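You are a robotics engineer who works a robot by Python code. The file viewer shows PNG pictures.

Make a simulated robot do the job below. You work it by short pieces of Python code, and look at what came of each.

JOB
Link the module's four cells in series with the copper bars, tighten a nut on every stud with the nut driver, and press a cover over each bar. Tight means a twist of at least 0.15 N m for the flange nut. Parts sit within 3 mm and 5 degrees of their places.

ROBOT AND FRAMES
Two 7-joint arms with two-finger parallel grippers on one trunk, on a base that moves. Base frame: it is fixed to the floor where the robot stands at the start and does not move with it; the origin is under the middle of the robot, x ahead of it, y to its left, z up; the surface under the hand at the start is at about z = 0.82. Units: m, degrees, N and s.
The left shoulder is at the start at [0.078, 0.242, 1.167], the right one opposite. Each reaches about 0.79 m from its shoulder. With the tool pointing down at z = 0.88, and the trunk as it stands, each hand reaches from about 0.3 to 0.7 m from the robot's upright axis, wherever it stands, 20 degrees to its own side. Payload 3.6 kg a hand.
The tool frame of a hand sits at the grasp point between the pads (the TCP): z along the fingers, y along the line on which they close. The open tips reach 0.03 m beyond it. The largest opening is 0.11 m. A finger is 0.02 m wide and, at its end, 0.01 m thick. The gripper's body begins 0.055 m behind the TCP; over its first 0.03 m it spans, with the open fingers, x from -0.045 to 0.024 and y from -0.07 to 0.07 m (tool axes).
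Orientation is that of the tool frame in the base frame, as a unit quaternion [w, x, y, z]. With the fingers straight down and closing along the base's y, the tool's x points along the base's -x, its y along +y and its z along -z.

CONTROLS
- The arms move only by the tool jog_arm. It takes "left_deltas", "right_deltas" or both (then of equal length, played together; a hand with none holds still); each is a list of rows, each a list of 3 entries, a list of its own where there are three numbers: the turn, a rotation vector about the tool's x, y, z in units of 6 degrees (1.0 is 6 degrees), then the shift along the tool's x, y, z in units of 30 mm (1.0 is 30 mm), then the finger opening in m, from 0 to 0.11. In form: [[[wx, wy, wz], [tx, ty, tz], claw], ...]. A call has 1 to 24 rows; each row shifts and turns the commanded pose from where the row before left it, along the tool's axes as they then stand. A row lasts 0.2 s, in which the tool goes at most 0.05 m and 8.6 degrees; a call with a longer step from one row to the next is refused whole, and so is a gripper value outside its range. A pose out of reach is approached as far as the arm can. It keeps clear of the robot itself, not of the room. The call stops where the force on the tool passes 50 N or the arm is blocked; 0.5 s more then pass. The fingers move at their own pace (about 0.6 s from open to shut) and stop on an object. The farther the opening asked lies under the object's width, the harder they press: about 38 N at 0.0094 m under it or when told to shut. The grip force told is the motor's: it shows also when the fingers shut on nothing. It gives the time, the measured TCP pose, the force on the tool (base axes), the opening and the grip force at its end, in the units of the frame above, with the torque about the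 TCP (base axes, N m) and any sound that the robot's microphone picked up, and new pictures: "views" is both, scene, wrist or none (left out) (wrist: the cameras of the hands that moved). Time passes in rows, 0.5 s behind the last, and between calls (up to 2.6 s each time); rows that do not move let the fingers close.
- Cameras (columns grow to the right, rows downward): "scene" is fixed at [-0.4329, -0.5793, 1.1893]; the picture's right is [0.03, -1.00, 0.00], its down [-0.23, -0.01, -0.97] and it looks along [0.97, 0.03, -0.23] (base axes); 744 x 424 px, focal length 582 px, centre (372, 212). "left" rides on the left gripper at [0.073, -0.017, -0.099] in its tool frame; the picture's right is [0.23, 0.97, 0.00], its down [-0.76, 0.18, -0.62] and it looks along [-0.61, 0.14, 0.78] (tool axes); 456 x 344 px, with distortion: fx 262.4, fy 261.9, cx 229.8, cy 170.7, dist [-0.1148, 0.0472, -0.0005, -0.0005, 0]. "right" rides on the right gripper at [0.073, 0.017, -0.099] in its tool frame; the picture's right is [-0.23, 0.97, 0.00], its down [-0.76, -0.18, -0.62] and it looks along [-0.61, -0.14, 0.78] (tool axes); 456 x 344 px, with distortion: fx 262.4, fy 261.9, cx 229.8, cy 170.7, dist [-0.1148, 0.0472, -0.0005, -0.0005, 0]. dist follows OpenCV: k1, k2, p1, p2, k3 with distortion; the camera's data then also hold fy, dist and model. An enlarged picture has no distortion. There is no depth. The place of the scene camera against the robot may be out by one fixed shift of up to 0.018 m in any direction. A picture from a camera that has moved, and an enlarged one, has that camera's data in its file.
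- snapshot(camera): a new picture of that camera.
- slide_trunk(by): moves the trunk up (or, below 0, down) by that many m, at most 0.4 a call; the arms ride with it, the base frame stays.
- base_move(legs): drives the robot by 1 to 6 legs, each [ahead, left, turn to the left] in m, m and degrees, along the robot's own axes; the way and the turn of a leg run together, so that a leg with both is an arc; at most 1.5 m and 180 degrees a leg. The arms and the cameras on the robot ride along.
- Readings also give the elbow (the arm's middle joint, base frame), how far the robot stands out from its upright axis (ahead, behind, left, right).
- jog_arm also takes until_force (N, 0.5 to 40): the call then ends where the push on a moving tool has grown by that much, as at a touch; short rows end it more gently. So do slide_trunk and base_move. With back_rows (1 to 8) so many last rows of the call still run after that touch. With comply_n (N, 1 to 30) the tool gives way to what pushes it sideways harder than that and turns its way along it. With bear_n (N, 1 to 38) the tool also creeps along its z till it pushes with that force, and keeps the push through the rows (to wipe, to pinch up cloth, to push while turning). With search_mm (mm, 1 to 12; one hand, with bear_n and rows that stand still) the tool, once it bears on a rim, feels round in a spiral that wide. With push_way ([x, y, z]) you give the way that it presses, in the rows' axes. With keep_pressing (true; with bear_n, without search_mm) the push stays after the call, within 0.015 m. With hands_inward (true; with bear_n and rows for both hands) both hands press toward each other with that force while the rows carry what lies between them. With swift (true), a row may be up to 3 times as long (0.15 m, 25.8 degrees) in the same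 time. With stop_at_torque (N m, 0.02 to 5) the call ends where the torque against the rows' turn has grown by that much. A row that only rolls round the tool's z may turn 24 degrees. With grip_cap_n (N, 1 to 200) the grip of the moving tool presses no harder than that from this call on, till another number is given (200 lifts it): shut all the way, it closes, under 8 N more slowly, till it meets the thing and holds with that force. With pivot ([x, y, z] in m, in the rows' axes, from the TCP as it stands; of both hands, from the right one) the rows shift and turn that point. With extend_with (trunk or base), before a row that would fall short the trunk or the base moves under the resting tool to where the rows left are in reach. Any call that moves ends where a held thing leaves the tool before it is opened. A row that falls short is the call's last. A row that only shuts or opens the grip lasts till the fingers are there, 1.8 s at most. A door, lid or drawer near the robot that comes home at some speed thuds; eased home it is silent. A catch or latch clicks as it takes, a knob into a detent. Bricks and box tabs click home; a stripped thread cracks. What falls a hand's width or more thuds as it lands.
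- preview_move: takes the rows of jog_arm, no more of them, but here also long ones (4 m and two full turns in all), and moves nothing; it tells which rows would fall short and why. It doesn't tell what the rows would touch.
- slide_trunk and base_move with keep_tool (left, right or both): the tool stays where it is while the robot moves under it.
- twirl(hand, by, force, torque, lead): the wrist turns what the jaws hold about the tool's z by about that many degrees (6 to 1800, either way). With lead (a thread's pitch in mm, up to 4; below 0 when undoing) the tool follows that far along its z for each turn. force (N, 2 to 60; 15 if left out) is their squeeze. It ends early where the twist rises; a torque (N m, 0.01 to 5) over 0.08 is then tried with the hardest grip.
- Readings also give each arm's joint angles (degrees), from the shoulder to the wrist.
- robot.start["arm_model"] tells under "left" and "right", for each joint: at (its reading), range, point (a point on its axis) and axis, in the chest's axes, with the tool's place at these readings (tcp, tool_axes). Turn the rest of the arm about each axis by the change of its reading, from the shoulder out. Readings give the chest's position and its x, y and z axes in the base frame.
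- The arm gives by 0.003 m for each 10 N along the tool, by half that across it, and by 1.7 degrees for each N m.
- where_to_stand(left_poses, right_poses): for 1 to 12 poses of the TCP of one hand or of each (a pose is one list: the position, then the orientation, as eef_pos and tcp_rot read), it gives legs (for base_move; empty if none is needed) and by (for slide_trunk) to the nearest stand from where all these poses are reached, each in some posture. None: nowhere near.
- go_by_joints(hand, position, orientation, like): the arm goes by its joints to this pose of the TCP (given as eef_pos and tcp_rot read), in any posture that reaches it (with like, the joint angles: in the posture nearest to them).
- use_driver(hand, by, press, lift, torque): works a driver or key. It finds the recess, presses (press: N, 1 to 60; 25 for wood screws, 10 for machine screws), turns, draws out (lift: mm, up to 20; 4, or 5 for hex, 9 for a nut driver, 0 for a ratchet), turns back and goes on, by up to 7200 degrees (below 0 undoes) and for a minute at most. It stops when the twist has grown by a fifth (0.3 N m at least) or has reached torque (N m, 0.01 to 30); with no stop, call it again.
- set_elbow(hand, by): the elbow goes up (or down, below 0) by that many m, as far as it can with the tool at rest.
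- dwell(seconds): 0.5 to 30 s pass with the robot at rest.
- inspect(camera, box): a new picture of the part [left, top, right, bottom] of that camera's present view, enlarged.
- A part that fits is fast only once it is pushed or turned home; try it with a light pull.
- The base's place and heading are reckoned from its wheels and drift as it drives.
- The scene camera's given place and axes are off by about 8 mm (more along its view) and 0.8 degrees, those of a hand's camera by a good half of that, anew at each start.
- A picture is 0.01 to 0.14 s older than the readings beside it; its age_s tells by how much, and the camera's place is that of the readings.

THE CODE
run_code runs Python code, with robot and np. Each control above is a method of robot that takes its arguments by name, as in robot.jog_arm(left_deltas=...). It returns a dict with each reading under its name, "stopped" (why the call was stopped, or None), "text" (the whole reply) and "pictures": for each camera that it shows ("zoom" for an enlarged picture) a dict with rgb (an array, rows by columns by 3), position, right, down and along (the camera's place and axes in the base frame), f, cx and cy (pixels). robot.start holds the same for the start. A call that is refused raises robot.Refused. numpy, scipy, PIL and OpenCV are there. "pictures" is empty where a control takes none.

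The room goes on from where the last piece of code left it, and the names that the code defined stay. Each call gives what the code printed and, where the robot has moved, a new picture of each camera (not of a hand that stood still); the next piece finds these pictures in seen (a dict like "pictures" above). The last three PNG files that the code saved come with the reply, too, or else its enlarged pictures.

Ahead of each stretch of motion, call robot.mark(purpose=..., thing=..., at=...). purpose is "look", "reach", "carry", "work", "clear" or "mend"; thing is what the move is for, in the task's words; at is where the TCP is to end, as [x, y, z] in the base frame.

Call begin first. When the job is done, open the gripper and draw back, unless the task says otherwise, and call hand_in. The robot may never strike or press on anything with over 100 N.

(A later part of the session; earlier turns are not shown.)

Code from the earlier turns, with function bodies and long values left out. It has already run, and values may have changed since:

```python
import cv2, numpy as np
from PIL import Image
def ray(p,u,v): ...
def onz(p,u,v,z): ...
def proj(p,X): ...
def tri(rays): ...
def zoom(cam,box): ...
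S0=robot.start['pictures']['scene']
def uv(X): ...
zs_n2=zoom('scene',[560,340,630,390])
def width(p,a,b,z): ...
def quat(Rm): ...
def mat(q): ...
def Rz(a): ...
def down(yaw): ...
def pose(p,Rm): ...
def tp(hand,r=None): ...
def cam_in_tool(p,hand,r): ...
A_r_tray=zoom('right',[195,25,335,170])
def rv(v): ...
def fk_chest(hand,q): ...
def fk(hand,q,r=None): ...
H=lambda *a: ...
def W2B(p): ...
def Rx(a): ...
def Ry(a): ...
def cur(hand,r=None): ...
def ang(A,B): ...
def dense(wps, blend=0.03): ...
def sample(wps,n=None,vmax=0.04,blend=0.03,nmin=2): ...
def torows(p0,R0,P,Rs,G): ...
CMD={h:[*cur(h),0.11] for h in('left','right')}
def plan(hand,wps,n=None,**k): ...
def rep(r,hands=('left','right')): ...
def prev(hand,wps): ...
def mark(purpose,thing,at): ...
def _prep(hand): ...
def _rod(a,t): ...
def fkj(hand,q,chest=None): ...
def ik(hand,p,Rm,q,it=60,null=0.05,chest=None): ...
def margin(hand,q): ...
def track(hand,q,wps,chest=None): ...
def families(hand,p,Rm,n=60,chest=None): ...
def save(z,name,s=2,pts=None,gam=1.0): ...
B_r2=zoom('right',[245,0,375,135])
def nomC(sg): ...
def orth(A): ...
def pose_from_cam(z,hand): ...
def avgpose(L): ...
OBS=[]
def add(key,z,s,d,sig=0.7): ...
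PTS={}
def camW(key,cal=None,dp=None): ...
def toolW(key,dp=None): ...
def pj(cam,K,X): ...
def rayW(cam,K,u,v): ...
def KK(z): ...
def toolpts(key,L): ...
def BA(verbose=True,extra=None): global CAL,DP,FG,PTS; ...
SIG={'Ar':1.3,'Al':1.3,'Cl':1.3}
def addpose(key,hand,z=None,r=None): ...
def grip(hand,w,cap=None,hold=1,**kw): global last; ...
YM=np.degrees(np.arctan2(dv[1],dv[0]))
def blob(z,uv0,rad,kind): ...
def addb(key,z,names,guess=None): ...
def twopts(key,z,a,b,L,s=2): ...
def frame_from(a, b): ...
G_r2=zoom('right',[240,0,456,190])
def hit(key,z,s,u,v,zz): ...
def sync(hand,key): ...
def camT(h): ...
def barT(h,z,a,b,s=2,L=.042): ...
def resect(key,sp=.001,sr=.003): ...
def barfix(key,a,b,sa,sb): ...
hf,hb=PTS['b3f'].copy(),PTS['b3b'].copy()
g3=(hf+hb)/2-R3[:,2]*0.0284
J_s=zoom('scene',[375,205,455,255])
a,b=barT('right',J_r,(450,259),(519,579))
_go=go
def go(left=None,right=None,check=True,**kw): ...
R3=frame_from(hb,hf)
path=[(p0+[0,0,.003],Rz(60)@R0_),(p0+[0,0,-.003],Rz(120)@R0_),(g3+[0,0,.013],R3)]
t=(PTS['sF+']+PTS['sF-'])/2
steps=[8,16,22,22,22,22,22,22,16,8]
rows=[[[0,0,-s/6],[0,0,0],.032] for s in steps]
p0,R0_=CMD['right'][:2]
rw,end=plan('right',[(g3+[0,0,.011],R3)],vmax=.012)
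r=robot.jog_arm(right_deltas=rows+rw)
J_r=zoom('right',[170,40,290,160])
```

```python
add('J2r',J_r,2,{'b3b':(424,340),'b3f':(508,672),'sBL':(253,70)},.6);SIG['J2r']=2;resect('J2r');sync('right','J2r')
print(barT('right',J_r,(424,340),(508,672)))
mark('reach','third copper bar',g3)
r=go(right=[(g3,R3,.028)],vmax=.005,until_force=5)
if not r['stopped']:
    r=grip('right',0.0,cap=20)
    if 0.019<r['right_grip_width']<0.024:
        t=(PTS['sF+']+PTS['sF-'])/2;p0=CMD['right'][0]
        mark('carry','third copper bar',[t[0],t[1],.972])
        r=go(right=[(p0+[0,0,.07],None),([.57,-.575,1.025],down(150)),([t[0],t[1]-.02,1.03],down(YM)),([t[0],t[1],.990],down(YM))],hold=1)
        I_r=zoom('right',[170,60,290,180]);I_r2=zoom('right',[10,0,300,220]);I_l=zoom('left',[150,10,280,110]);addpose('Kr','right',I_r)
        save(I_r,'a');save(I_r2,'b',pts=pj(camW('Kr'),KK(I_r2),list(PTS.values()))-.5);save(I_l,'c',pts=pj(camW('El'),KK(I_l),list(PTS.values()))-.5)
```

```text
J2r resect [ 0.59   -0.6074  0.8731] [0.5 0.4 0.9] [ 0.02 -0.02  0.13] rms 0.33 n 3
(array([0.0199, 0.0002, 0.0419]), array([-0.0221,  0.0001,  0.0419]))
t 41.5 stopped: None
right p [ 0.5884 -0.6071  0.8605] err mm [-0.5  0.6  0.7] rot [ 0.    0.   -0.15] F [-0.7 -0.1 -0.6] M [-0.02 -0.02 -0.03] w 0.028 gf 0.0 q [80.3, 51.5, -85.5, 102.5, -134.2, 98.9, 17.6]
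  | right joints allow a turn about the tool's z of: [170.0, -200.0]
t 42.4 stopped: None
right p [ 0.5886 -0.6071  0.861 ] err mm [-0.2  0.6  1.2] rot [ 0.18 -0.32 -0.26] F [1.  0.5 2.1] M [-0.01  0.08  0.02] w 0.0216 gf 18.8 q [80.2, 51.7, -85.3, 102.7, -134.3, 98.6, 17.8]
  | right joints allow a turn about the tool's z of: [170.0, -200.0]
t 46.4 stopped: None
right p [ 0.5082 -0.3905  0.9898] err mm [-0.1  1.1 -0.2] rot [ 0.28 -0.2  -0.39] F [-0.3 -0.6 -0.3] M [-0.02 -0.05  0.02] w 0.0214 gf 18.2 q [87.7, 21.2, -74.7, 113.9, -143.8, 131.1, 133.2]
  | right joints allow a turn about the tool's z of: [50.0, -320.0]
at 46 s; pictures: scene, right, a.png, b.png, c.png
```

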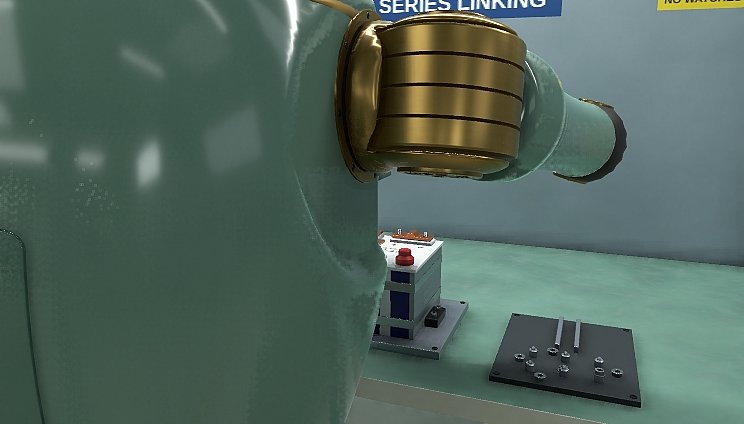

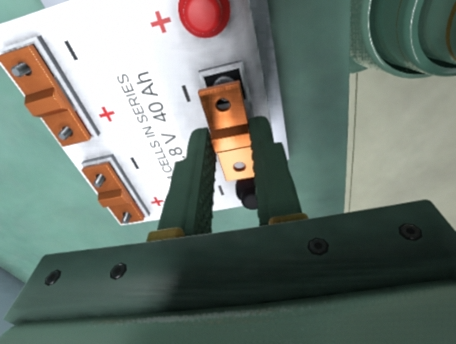

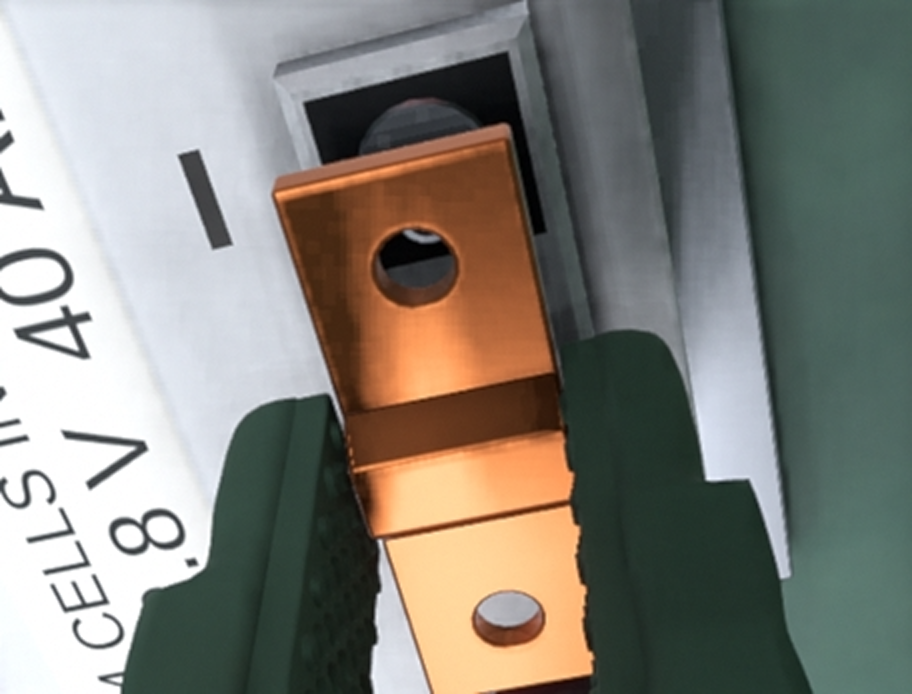

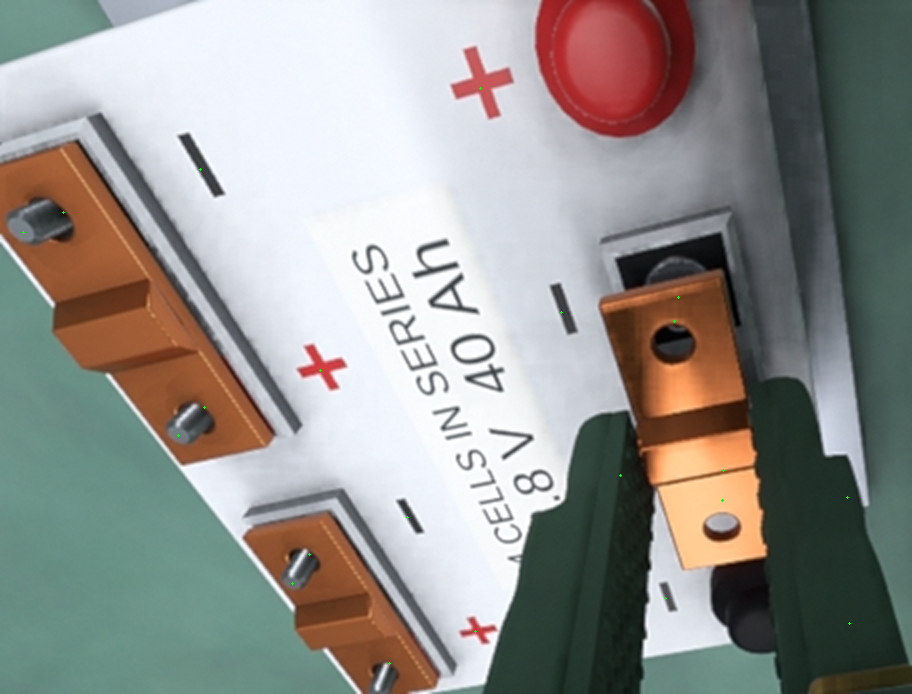

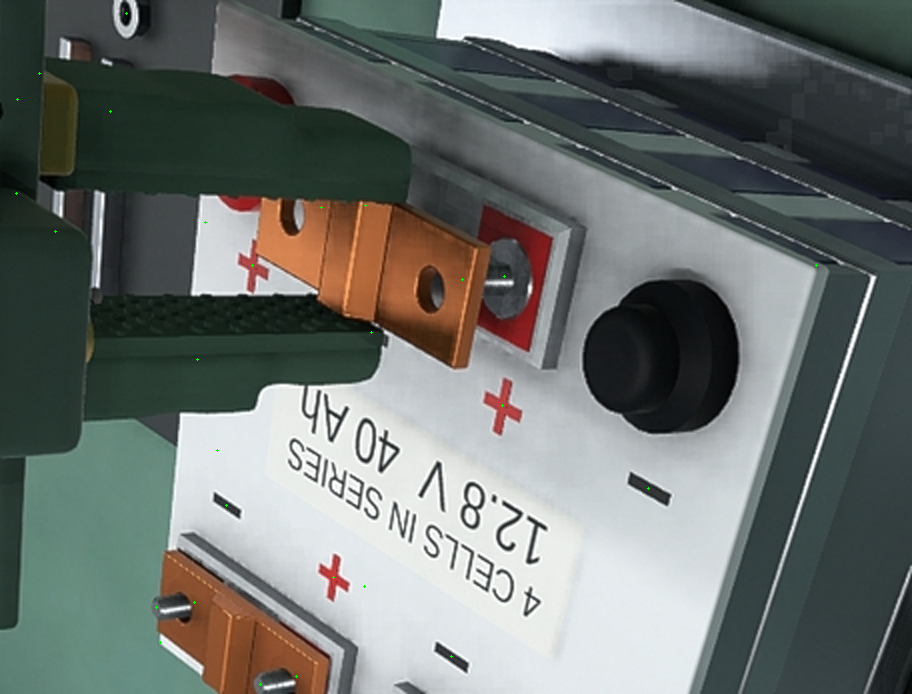

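```python
addb('Kr',I_r2,['p1','p3','p4','m2','m3','m4']);addb('Kr',I_r,['m2'])
add('Kr',I_r2,2,{'m1':(668,596),'sB4':(22,229),'sB3':(178,433),'sB2':(292,580)},.8)
SIG['Kr']=2;resect('Kr')
a,b=barT('right',I_r,(415,265),(509,617));print(a,b)
d,dy=barfix('Kr',a,b,'sF-','sF+')
sync('right','Kr')
if np.linalg.norm(d[:2])<.004 and abs(dy)<2:
    p1=CMD['right'][0]+[d[0],d[1],-.005]
    r=go(right=[(p1,Rz(dy)@CMD['right'][1]),([p1[0],p1[1],.9700],None)],vmax=0.004,blend=0.001,until_force=5)
    F_r=zoom('right',[170,60,290,180]);F_l=zoom('left',[170,15,250,85]);save(F_r,'a');save(F_l,'b')
```

```text
Kr [('p1', [0.7, -2.6]), ('p3', [0.6, -1.6]), ('p4', [1.2, -0.5]), ('m2', [1.4, -1.8]), ('m3', [1.2, -0.6]), ('m4', [0.3, -2.4])]
Kr [('m2', [2.8, -3.6])]
Kr resect [ 0.5095 -0.3905  0.9895] [ 1.   0.8 -0.5] [ 0.03 -0.01 -0.11] rms 0.58 n 11
[0.0214 0.     0.0287] [-0.0206  0.0001  0.0287]
holes [ 0.5092 -0.4119  0.9607] [ 0.5098 -0.3699  0.9608] shift mm [-1.2 -0.8 -8.8] yaw 0.18
t 48.5 stopped: stopped in row 7 (right hand): the force on the tool changed by as much as was asked; the commanded pose now lies on the row's line, as far along as the tool got
right p [ 0.5089 -0.3913  0.9725] err mm [0.6 0.  2.5] rot [ 0.   -0.04 -0.12] F [-1.8  0.1  1.3] M [-0.04  0.07  0.04] w 0.0214 gf 18.4 q [85.8, 21.5, -75.8, 114.1, -145.0, 129.6, 133.6]
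  | right joints allow a turn about the tool's z of: [50.0, -320.0]
  | stopped in row 7 (right hand): the force on the tool changed by as much as was asked; the commanded pose now lies on the row's line, as far along as the tool got
at 48 s; pictures: scene, right, a.png, b.png
```

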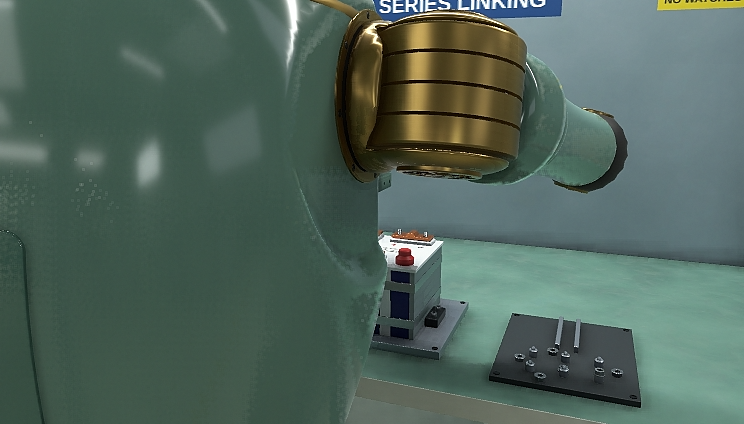

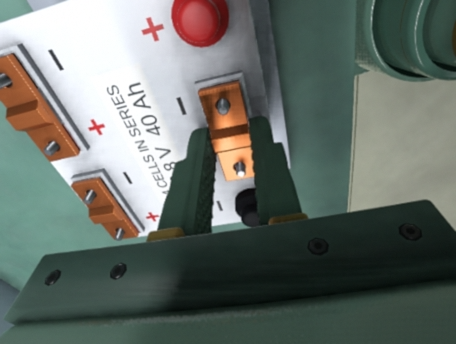

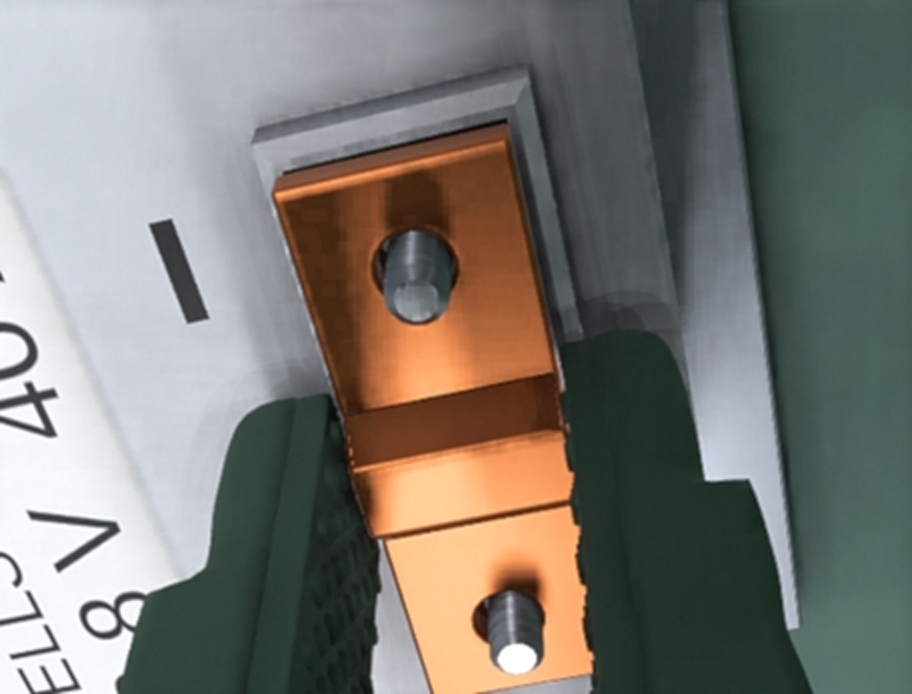

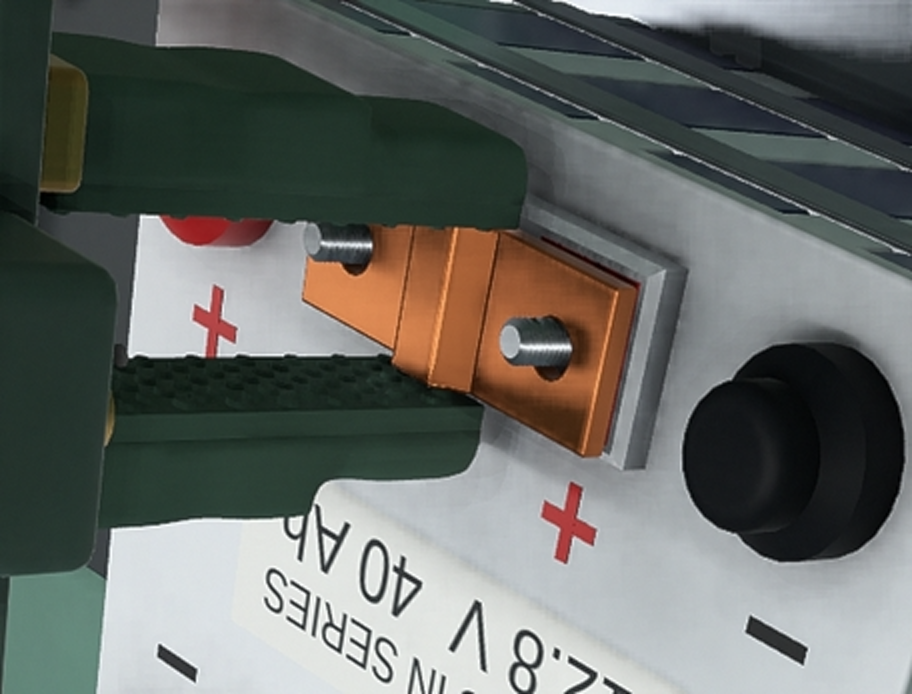

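```python
BA()
from scipy.ndimage import gaussian_filter,map_coordinates
from scipy.optimize import minimize
def grad(z,sig=1.0):
    k='_g%g'%sig
    if k not in z:
        g=np.sqrt(z['rgb'].astype(float).mean(2)+8);z[k]=(gaussian_filter(g,sig,order=(0,1)),gaussian_filter(g,sig,order=(1,0)))
    return z[k]
def edgescore(z,cam,P,T,sig=1.0,signed=0):
    K=KK(z);a=pj(cam,K,P);b=pj(cam,K,P+T*1e-4);t=b-a;t/=np.linalg.norm(t,axis=1)[:,None]+1e-12
    gx,gy=grad(z,sig);c=[a[:,1]-.5,a[:,0]-.5]
    g=map_coordinates(gx,c,order=1)*t[:,1]-map_coordinates(gy,c,order=1)*t[:,0]
    return np.mean(g*signed) if signed else np.mean(np.sqrt(np.abs(g)+1e-4))
def circ(r,zz,n=48):
    a=np.arange(n)*2*np.pi/n;return np.stack([r*np.cos(a),r*np.sin(a),np.full(n,zz)],1),np.stack([-np.sin(a),np.cos(a),0*a],1)
def seg(a,b,n=8):
    a=np.array(a,float);b=np.array(b,float);s=(np.arange(n)+.5)/n;return a+np.outer(s,b-a),np.tile((b-a)/np.linalg.norm(b-a),(n,1))
def cat(L): return np.vstack([x[0] for x in L]),np.vstack([x[1] for x in L])
def hexv(af=.010): a=np.radians(30+60*np.arange(7));return np.stack([np.cos(a),np.sin(a),0*a],1)*af/np.sqrt(3)   # a flat faces +x
def hexring(zz,af=.010): Vx=hexv(af)+[0,0,zz];return cat([seg(Vx[i],Vx[i+1]) for i in range(6)])
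def crop(z,cam,X,half,name=None,pts=None,size=340,gam=1):
    q=pj(cam,KK(z),X)[0];h=half*z['f']/((X-cam[0])@cam[1][:,2]);s=size/(2*h)
    A=np.array([[s,0,-(q[0]-h)*s+.5*s-.5],[0,s,-(q[1]-h)*s+.5*s-.5]])
    im=z['rgb'] if gam==1 else (255*(z['rgb']/255.)**gam).astype(np.uint8)
    im=cv2.warpAffine(np.ascontiguousarray(im),A,(size,size),flags=cv2.INTER_CUBIC)
    if pts is not None:
        for u,v in (pj(cam,KK(z),pts)-(q-h))*s-.5: cv2.circle(im,(int(round(u)),int(round(v))),1,(0,255,0),-1)
    return im
def sheet(ims,name,cols=3):
    while len(ims)%cols:ims.append(np.zeros_like(ims[0]))
    Image.fromarray(np.vstack([np.hstack(ims[i:i+cols]) for i in range(0,len(ims),cols)])).save(name+'.png')
SN={}
def scenezoom(X,half=30):
    q=pj(camW('scene'),KK(S0),X)[0];return zoom('scene',[q[0]-half,q[1]-half*.57,q[0]+half,q[1]+half*.57])
def fit_up(views,X0):
    m=cat([hexring(0),circ(.003,0,24)]);best=[]
    for y0 in range(0,60,10):
      for du,dv in((0,0),(.001,0),(-.001,0),(0,.001),(0,-.001)):
        f=lambda x:-sum(edgescore(z,camW(k),m[0]@Rz(x[3]*5).T+X0+x[:3]*1e-3,m[1]@Rz(x[3]*5).T) for k,z in views)
        s=minimize(f,[du*1e3,dv*1e3,0,y0/5],method='Nelder-Mead',options=dict(initial_simplex=np.array([du*1e3,dv*1e3,0,y0/5])+np.vstack([np.zeros(4),np.eye(4)*.5]),xatol=.02,fatol=1e-4));best.append((s.fun,s.x))
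    x=min(best,key=lambda b:b[0])[1];X=X0+x[:3]*1e-3;yw=(x[3]*5)%60
    return X,yw,m[0]@Rz(yw).T+X
ims=[]
for n,X0,views in(('nF',np.array([.4640,-.7117,.8438]),[('Br',B_r2),('scene',zs_n2),('Ar',A_r_tray)]),('nE',np.array([.4772,-.6708,.8337]),[('Br',B_r2),('Gr',G_r2),('Ar',A_r_tray)])):
    X,yw,P=fit_up(views,X0);print(n,X,yw);SN[n]=(X,yw)
    ims+=[crop(z,camW(k),X,.011,pts=P) for k,z in views]
sheet(ims,'a')
```

```text
rms 0.47540802220213646 finger [-0.1332  0.9924 -0.0902]
left [-2.6 -0.   5.3] [0.05 0.5  0.28] sd [0.4 0.4 0.8] [0.12 0.12 0.12]
right [ 3.8 -0.3  0. ] [ 0.09 -0.02 -0.03] sd [0.4 0.3 0.7] [0.12 0.12 0.09]
scene [ -1.6   9.9 -11.1] [ 0.02 -0.34 -0.37] sd [1.1 1.6 2. ] [0.08 0.14 0.11]
Al [-0.2 -0.1  0.2] [ 0.02 -0.04 -0.03]
Ar [ 0.2  0.1 -0.1] [ 0.03  0.03 -0.01]
Br [ 0.1 -0.2 -0.1] [ 0.04 -0.05 -0.01]
Cl [-0.3 -0.   0.1] [-0.02  0.08 -0.05]
Cr [-0.3  0.3  0.1] [0.01 0.03 0.04]
El [ 0.1 -0.1 -0.1] [ 0.01 -0.02 -0.03]
Er [ 0.1  0.1 -0.3] [ 0.03 -0.08 -0.03]
Gr [ 0.3 -0.7  0.4] [-0.06  0.26 -0.02]
Ir [-0.5 -0.2 -0.1] [-0.16  0.02  0.22]
J2r [0.3 0.4 0.6] [ 0.03 -0.    0.1 ]
Jr [ 0.1 -0.8 -0.2] [-0.06  0.03  0.09]
Kr [ 0.9  0.7 -0.3] [ 0.05  0.01 -0.17]
nF [ 0.4638 -0.7114  0.8432] 29.550066431356576
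nE [ 0.4774 -0.6708  0.8337] 28.115704942408488
at 48 s; pictures: a.png
```

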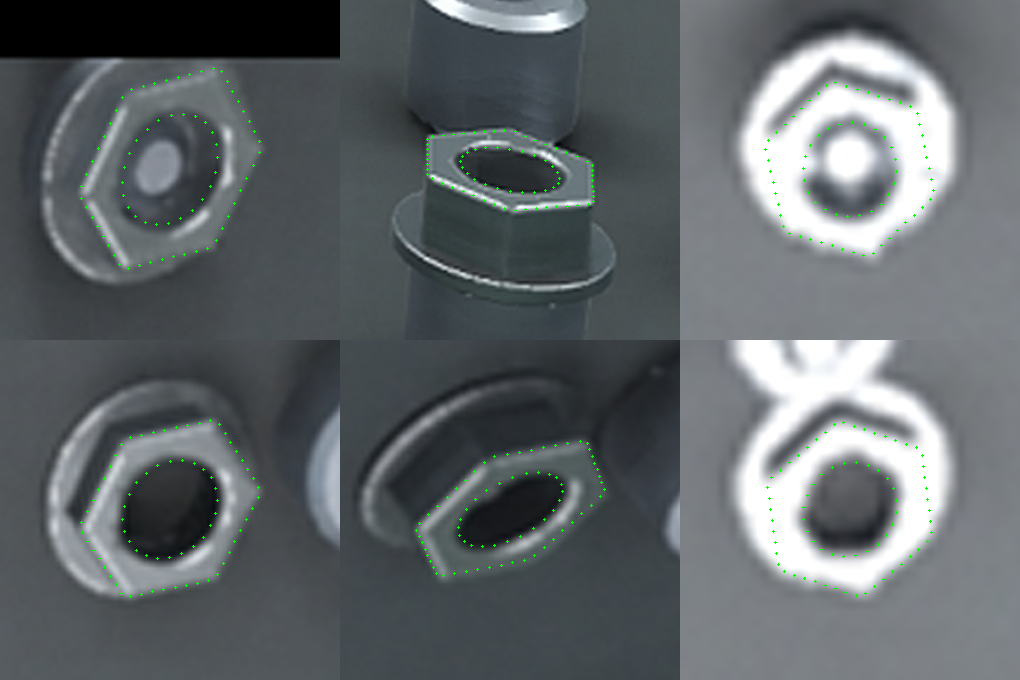

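```python
mark('clear','third copper bar',CMD['right'][0]+[0,0,.04])
r=grip('right',0.030)
X,yw=SN['nF'];Rn=down(yw+150);g=np.array([X[0],X[1],X[2]-.004+.030])
p0=CMD['right'][0]
mark('reach','nut on its peg',g)
r=go(right=[(p0+[0,0,.05],None),([.48,-.62,1.02],down(150),.022),(g+[0,0,.07],Rn),(g+[0,0,.011],Rn)],blend=0.025,hold=1)
N_r=zoom('right',[190,70,270,150]);N_s=scenezoom(X,25);N_l=zoom('left',[150,10,280,160]);addpose('Lr','right',N_r)
save(N_r,'a',pts=pj(camW('Lr'),KK(N_r),hexring(0)[0]@Rz(yw).T+X)-.5);save(N_s,'b',s=1);save(N_l,'c')
```

```text
t 49.1 stopped: None
right p [ 0.5086 -0.3915  0.9724] err mm [-0.3 -0.2 -0.1] rot [ 0.07  0.09 -0.16] F [ 0.2 -0.6  0. ] M [-0.02 -0.01  0.04] w 0.0304 gf 0.1 q [85.8, 21.5, -75.8, 114.2, -145.0, 129.6, 133.6]
  | right joints allow a turn about the tool's z of: [50.0, -320.0]
t 53.1 stopped: None
right p [ 0.4644 -0.712   0.8821] err mm [ 0.6 -0.6  1.9] rot [ 0.04 -0.23  0.12] F [ 0.1 -0.7  0.1] M [-0.02  0.02 -0.03] w 0.0227 gf 0.2 q [83.3, 83.1, -92.0, 126.6, -129.7, 91.2, 17.5]
  | right joints allow a turn about the tool's z of: [150.0, -190.0]
at 53 s; pictures: scene, right, a.png, b.png, c.png
```

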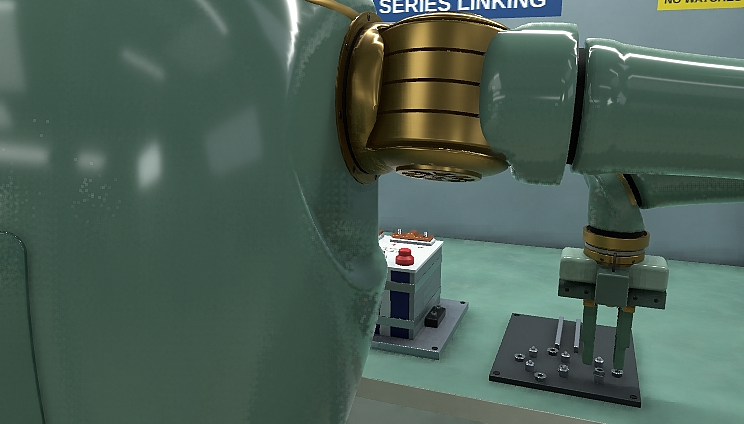

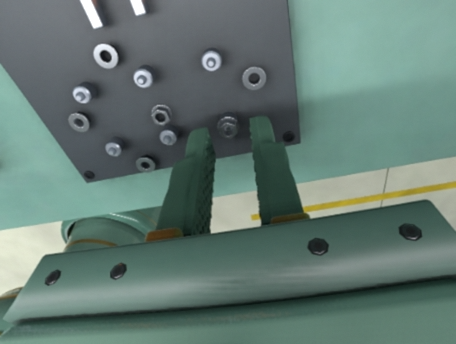

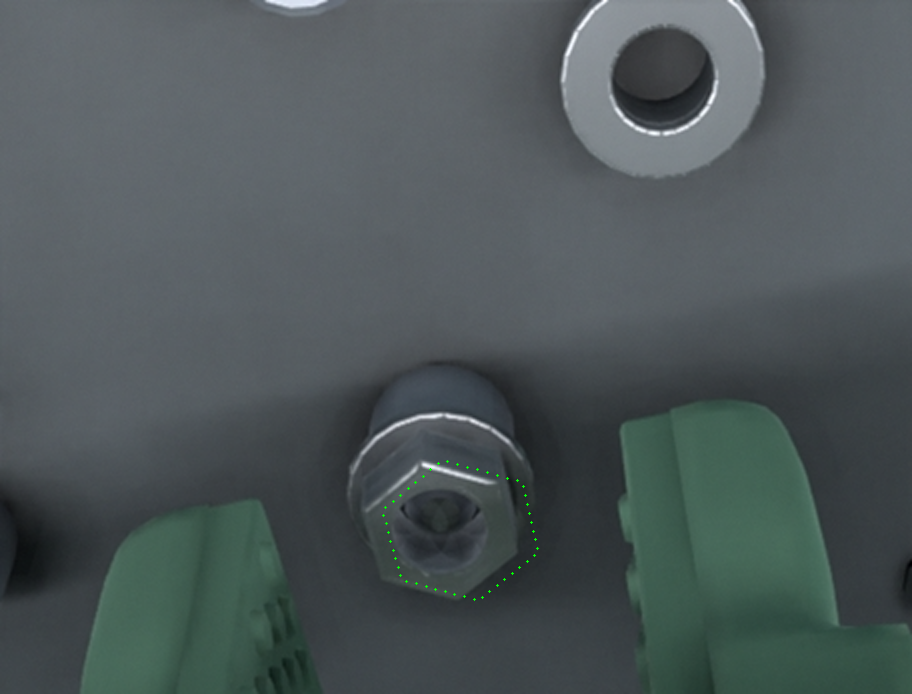

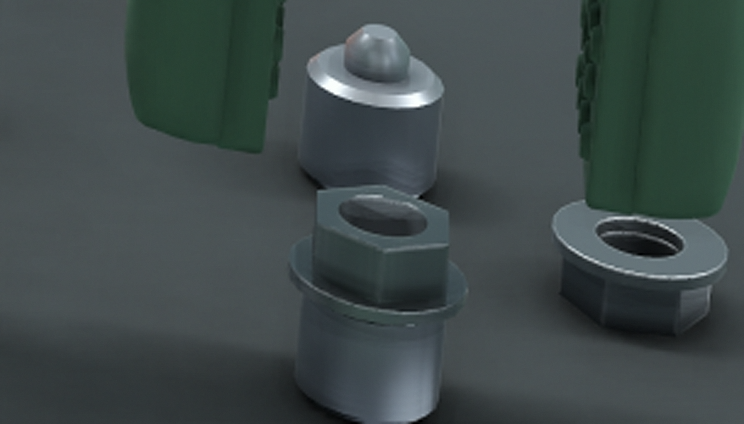

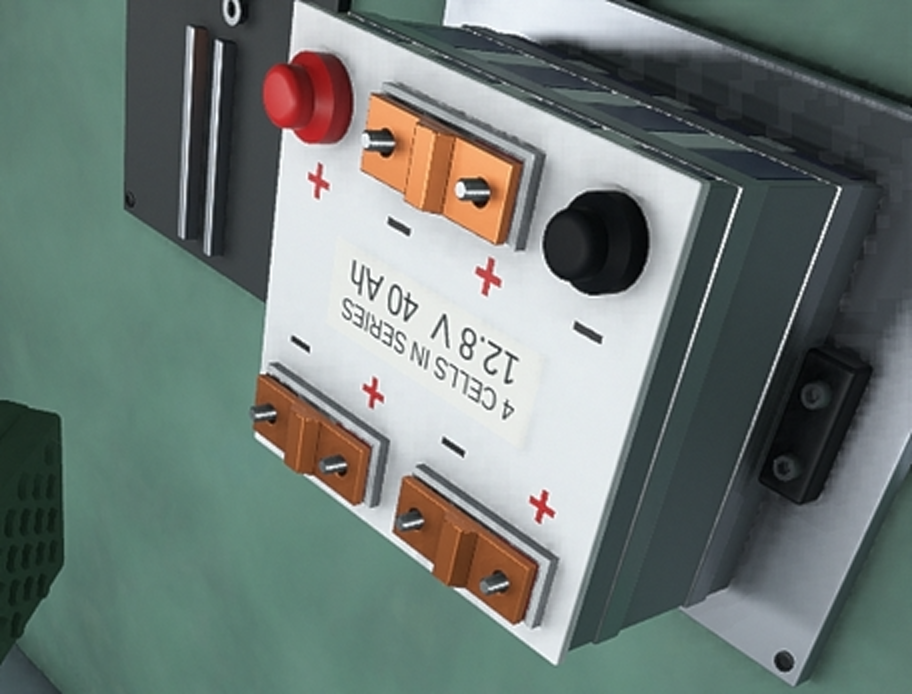

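```python
def shiftfit(z,cam,P,T,R=14,sig=1.0):
    K=KK(z);a=pj(cam,K,P);b=pj(cam,K,P+T*1e-4);t=b-a;t/=np.linalg.norm(t,axis=1)[:,None]+1e-12
    gx,gy=grad(z,sig)
    def sc(D):
        D=np.atleast_2d(D);c=[a[None,:,1]-.5+D[:,1:],a[None,:,0]-.5+D[:,:1]]
        g=map_coordinates(gx,c,order=1)*t[:,1]-map_coordinates(gy,c,order=1)*t[:,0]
        return np.sqrt(np.abs(g)+1e-4).mean(1)
    g=np.arange(-R,R+.1,.7);D=np.array([(x,y) for x in g for y in g]);d=D[np.argmax(sc(D))]
    g=np.arange(-1,1.01,.1);D=d+np.array([(x,y) for x in g for y in g]);s=sc(D);return D[np.argmax(s)],s.max()
FL=cat([circ(.00695,0,64),circ(.0030,0,28)])
def addc(key,z,names,R=10,sg=.5,show=None):
    out=[];cam=camW(key);ims=[]
    for n in names:
        X=PTS[n]
        if n in SN: m=cat([hexring(0),circ(.003,0,24)]);m=(m[0]@Rz(SN[n][1]).T,m[1]@Rz(SN[n][1]).T)
        else: m=FL
        q=pj(cam,KK(z),X)[0]
        if not(15<q[0]<z['rgb'].shape[1]-15 and 15<q[1]<z['rgb'].shape[0]-15):continue
        d,s=shiftfit(z,cam,m[0]+X,m[1],R);OBS.append((key,KK(z),n,*(q+d),sg));out.append((n,d.round(1).tolist(),round(s,2)))
    print(key,out)
PTS['nE']=SN['nE'][0].copy();PTS['nF']=SN['nF'][0].copy()
N_r2=zoom('right',[60,35,290,185])
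addc('Lr',N_r2,['nA','nB','nC','nD','nE','nF']);addc('Lr',N_r,['nF'],R=16,sg=1)
SIG['Lr']=2;resect('Lr')
def allnuts(names):
    return np.vstack([(hexring(0)[0]@Rz(SN[n][1]).T if n in SN else circ(.007,0,16)[0])+PTS[n] for n in names])
save(N_r2,'a',pts=pj(camW('Lr'),KK(N_r2),allnuts(['nA','nB','nC','nD','nE','nF']))-.5)
save(N_r,'b',pts=pj(camW('Lr'),KK(N_r),allnuts(['nD','nF']))-.5)
p,Rm=toolW('Lr');tips=[p+Rm@np.array([sx*.0099,sy*(.0113+.001),.0299]) for sx in(1,-1) for sy in(1,-1)]
save(N_s,'c',s=1,pts=pj(camW('scene'),KK(N_s),np.vstack([tips,allnuts(['nD','nF'])]))-.5)
```

```text
Lr [('nA', [-3.0, -1.0], np.float64(1.0)), ('nB', [-2.4, -1.9], np.float64(1.03)), ('nC', [-3.3, -1.0], np.float64(1.18)), ('nD', [-5.3, -0.4], np.float64(0.98)), ('nE', [-3.4, -1.1], np.float64(1.08)), ('nF', [-4.9, -0.2], np.float64(0.6))]
Lr [('nF', [-10.4, -0.2], np.float64(0.63))]
Lr resect [ 0.4637 -0.7139  0.8821] [-0.2 -1.6  0.8] [ 0.2  -0.08  0.11] rms 0.68 n 7
at 53 s; pictures: a.png, b.png, c.png
```

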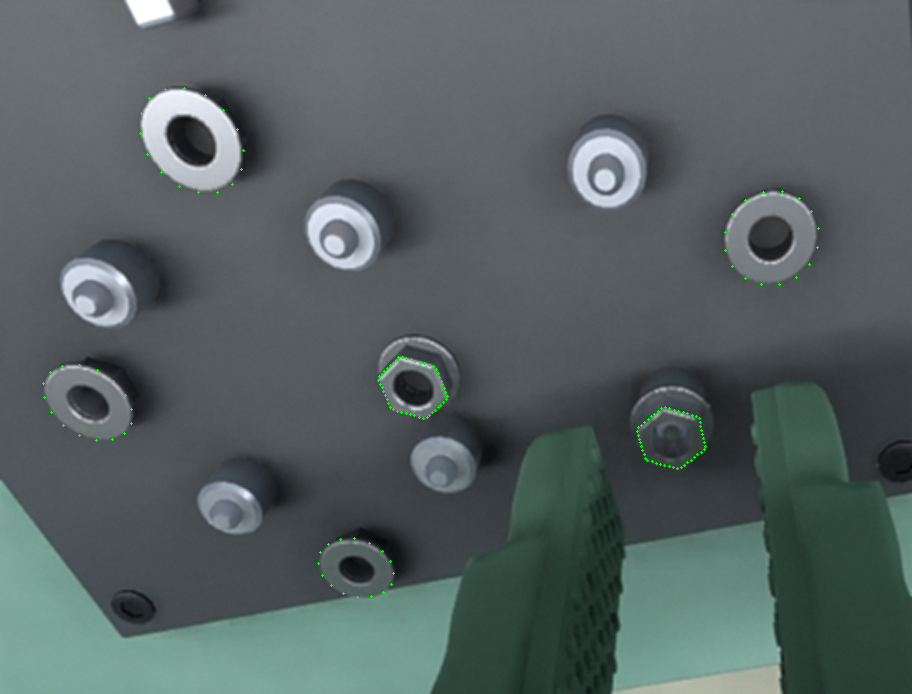

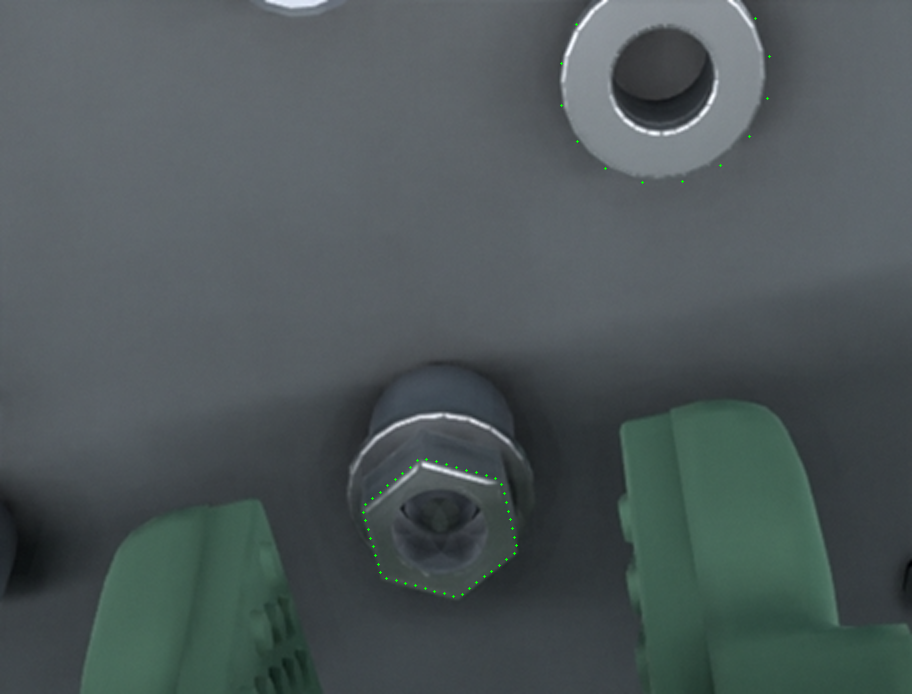

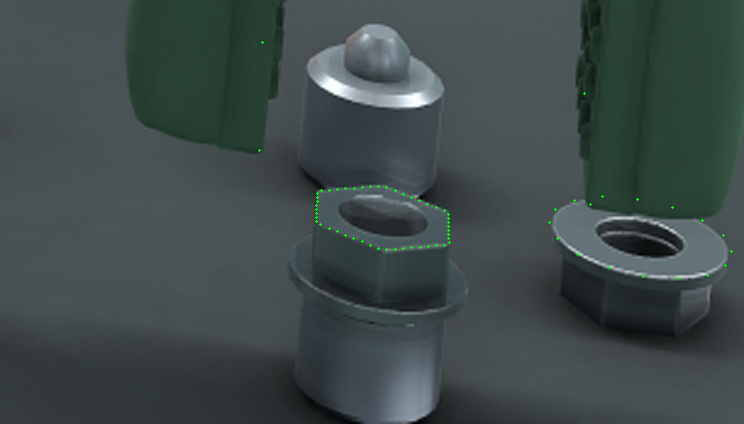

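```python
FL=cat([circ(.00675,0,64),circ(.0032,0,28)])
sync('right','Lr')
g=np.array([X[0],X[1],X[2]-.0038+.0299])
r=go(right=[(g+[0,0,.007],Rn,.018),(g,Rn,.018)],vmax=.004,blend=.002,until_force=4)
def look_tray(key,names,box=[60,35,290,185]):
    z=zoom('right',box);addpose(key,'right',z);addc(key,z,names);SIG[key]=2;resect(key);return z
z=look_tray('L2r',['nB','nC','nD','nE','nF']);print((toolW('L2r')[0]-g)*1000)
if not r['stopped'] and np.abs(toolW('L2r')[0]-g).max()<.001:
    sync('right','L2r')
    r=grip('right',0.0,cap=15)
N_r=zoom('right',[195,95,271,171]);N_s=scenezoom(X,25);save(N_r,'a');save(N_s,'b',s=1)
```

```text
t 54.8 stopped: None
right p [ 0.4634 -0.708   0.8686] err mm [-0.4  3.4 -0.7] rot [-0.43 -0.19  0.12] F [ 0.3 -0.1 -0.1] M [-0.03  0.01  0.02] w 0.0177 gf 0.1 q [81.6, 81.8, -92.8, 126.3, -131.4, 89.7, 19.8]
  | right joints allow a turn about the tool's z of: [150.0, -190.0]
L2r [('nB', [-0.2, -1.9], np.float64(0.99)), ('nC', [0.1, -2.6], np.float64(1.35)), ('nD', [0.7, -2.2], np.float64(1.06)), ('nE', [0.6, -1.4], np.float64(1.06)), ('nF', [-0.0, -0.5], np.float64(0.55))]
L2r resect [ 0.463  -0.71    0.8689] [-0.5  0.2 -0.1] [ 0.08 -0.04  0.06] rms 0.77 n 5
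[-0.8229  1.4398 -0.4367]
at 55 s; pictures: scene, right, a.png, b.png
```

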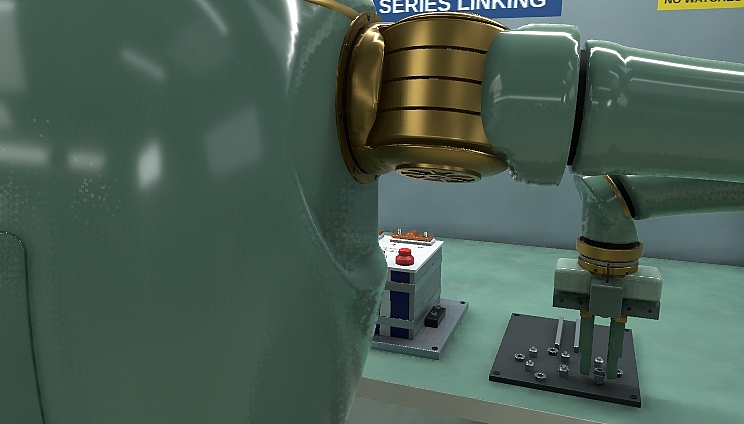

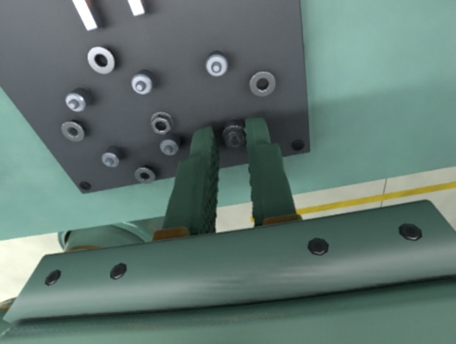

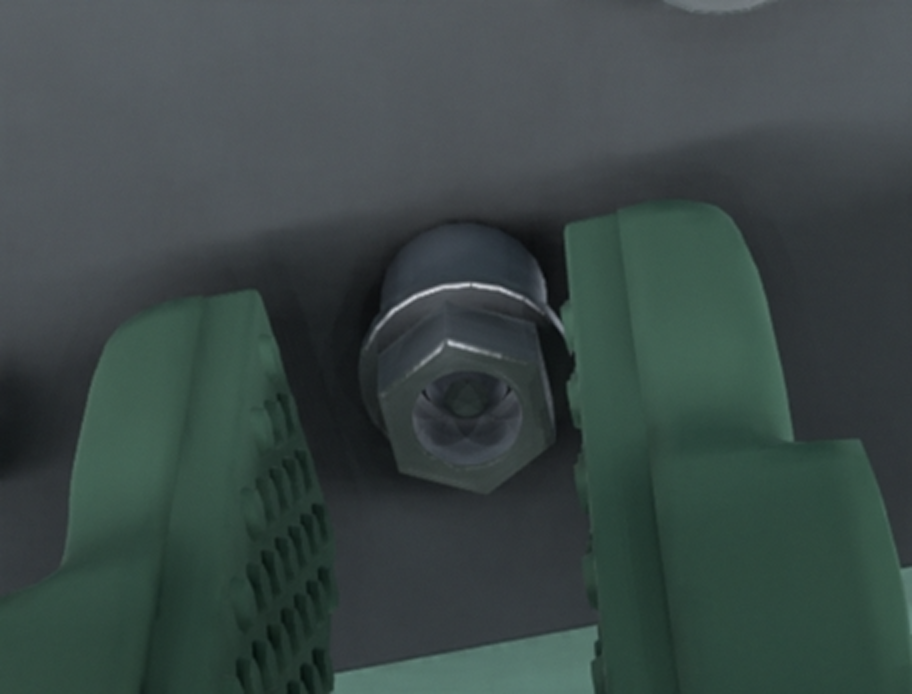

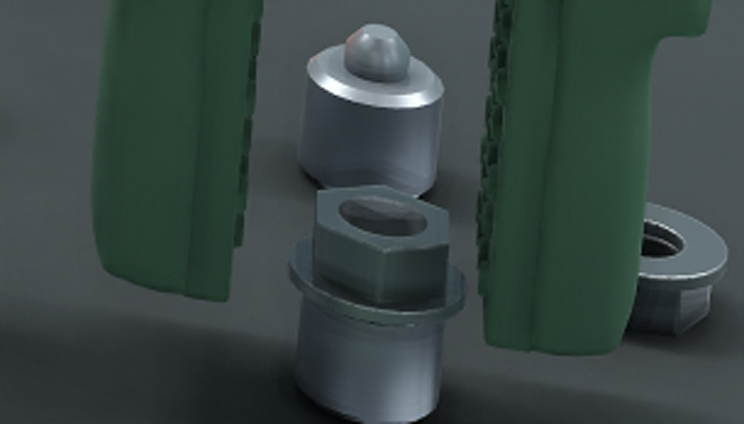

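```python
LOG=[]
def logp(hand,key,note=''):
    LOG.append((note,CMD[hand][0].copy(),cur(hand)[0],toolW(key)[0]));print('true-cmd',((toolW(key)[0]-CMD[hand][0])*1000).round(2),'read-true',((cur(hand)[0]-toolW(key)[0])*1000).round(2))
sync('right','L2r')
r=go(right=[(g,Rn,.014)],vmax=.004)
z=look_tray('L3r',['nB','nC','nD','nE','nF']);logp('right','L3r')
if np.abs(toolW('L3r')[0]-g).max()<.001:
    r=grip('right',0.0,cap=15)
    z=look_tray('L4r',['nB','nC','nD','nE']);logp('right','L4r')
N_r=zoom('right',[195,95,271,171]);N_s=scenezoom(X,25);save(N_r,'a');save(N_s,'b',s=1)
```

```text
t 55.6 stopped: None
right p [ 0.4641 -0.7095  0.8693] err mm [ 0.3  1.9 -0. ] rot [-0.34 -0.06 -0.1 ] F [ 1.  -0.7  0. ] M [0.02 0.01 0.01] w 0.0157 gf 0.0 q [81.7, 81.8, -92.7, 126.1, -131.2, 89.9, 19.7]
  | right joints allow a turn about the tool's z of: [150.0, -190.0]
L3r [('nB', [0.5, -0.8], np.float64(0.99)), ('nC', [0.2, -0.9], np.float64(1.34)), ('nD', [-0.5, -1.7], np.float64(1.07)), ('nE', [0.5, -0.7], np.float64(1.07)), ('nF', [1.3, -0.3], np.float64(0.46))]
L3r resect [ 0.4637 -0.7107  0.8694] [-0.2  0.2  0.1] [ 0.01 -0.01 -0.09] rms 0.96 n 5
true-cmd [-0.12  0.69  0.12] read-true [ 0.47  1.22 -0.15]
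t 56.9 stopped: None
right p [ 0.4646 -0.7096  0.8698] err mm [0.8 1.8 0.5] rot [-0.13  0.09  0.01] F [-0.6  0.2  1.5] M [-0.02  0.03  0.02] w 0.009 gf 21.6 q [81.7, 81.8, -92.5, 125.8, -130.9, 89.9, 19.4]
  | right joints allow a turn about the tool's z of: [150.0, -190.0]
L4r [('nB', [1.5, -0.6], np.float64(1.01)), ('nC', [1.2, -0.1], np.float64(1.34)), ('nD', [-0.1, -0.8], np.float64(1.09)), ('nE', [1.2, -0.2], np.float64(1.1))]
L4r resect [ 0.4641 -0.711   0.8701] [0.1 0.1 0.6] [ 0.   -0.01 -0.07] rms 0.46 n 4
true-cmd [0.29 0.45 0.82] read-true [ 0.5   1.4  -0.35]
at 57 s; pictures: scene, right, a.png, b.png
```

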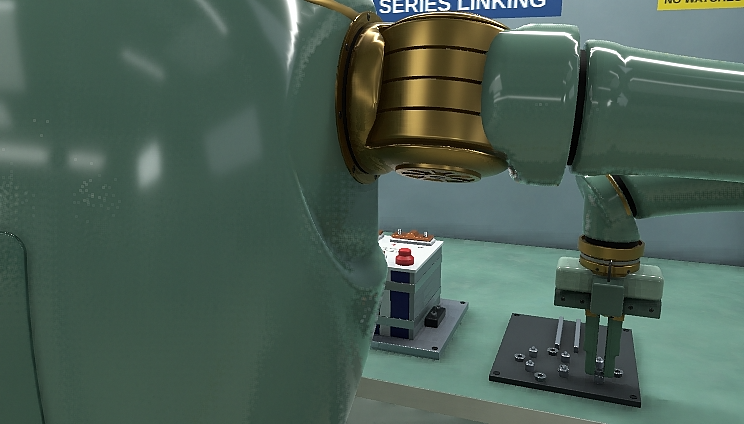

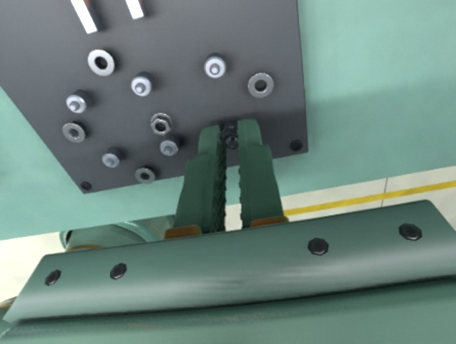

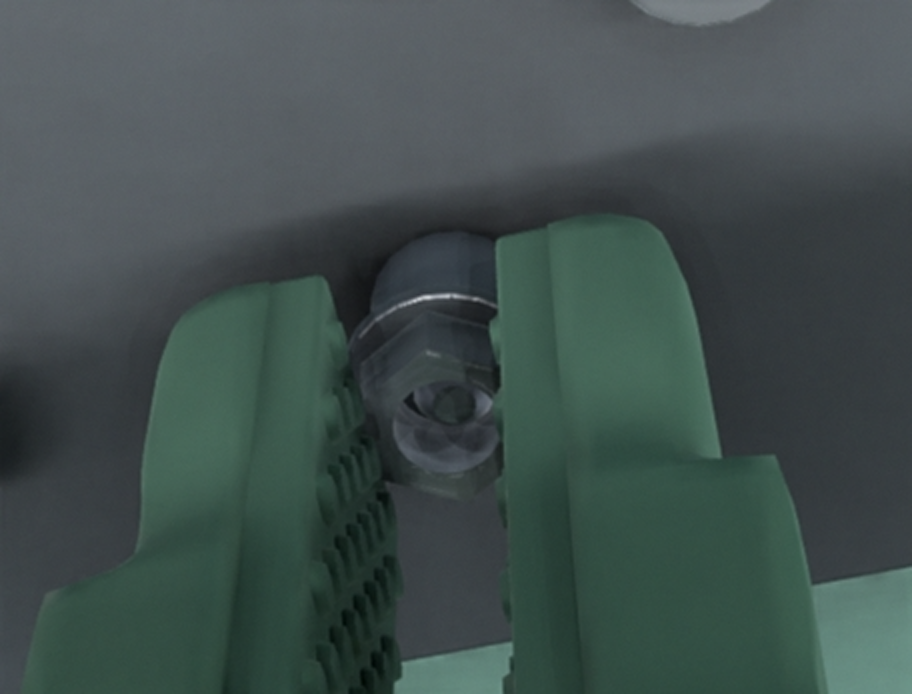

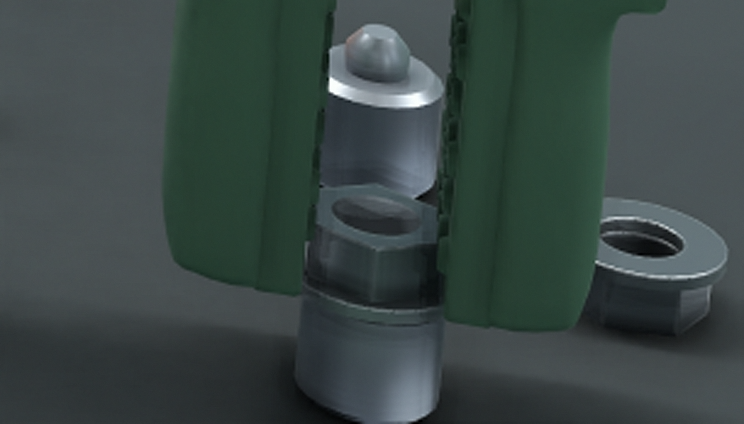

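```python
sync('right','L4r')
p0=CMD['right'][0];t=PTS['sB4']
mark('carry','first nut',[t[0],t[1],.984])
r=go(right=[(p0+[0,0,.04],None),([.52,-.62,1.02],down(230)),([t[0],t[1]-.02,1.03],down(290)),([t[0],t[1],.991],down(300))],blend=.02,hold=1)
N_r=zoom('right',[195,95,271,171]);N_r2=zoom('right',[120,0,440,215]);N_s=scenezoom(t,30);addpose('Mr','right',N_r)
save(N_r,'a');save(N_r2,'b',pts=pj(camW('Mr'),KK(N_r2),list(PTS.values()))-.5);save(N_s,'c',s=1)
```

```text
t 61.9 stopped: None
right p [ 0.6155 -0.4544  0.9889] err mm [ 2.1  0.9 -2.1] rot [-0.13  0.3  -0.23] F [ 0.3 -0.1  0.9] M [-0.01  0.01 -0.02] w 0.009 gf 21.4 q [106.0, 27.7, -96.8, 94.4, -117.0, 104.1, -87.0]
  | right joints allow a turn about the tool's z of: [280.0, -90.0]
at 62 s; pictures: scene, right, a.png, b.png, c.png
```

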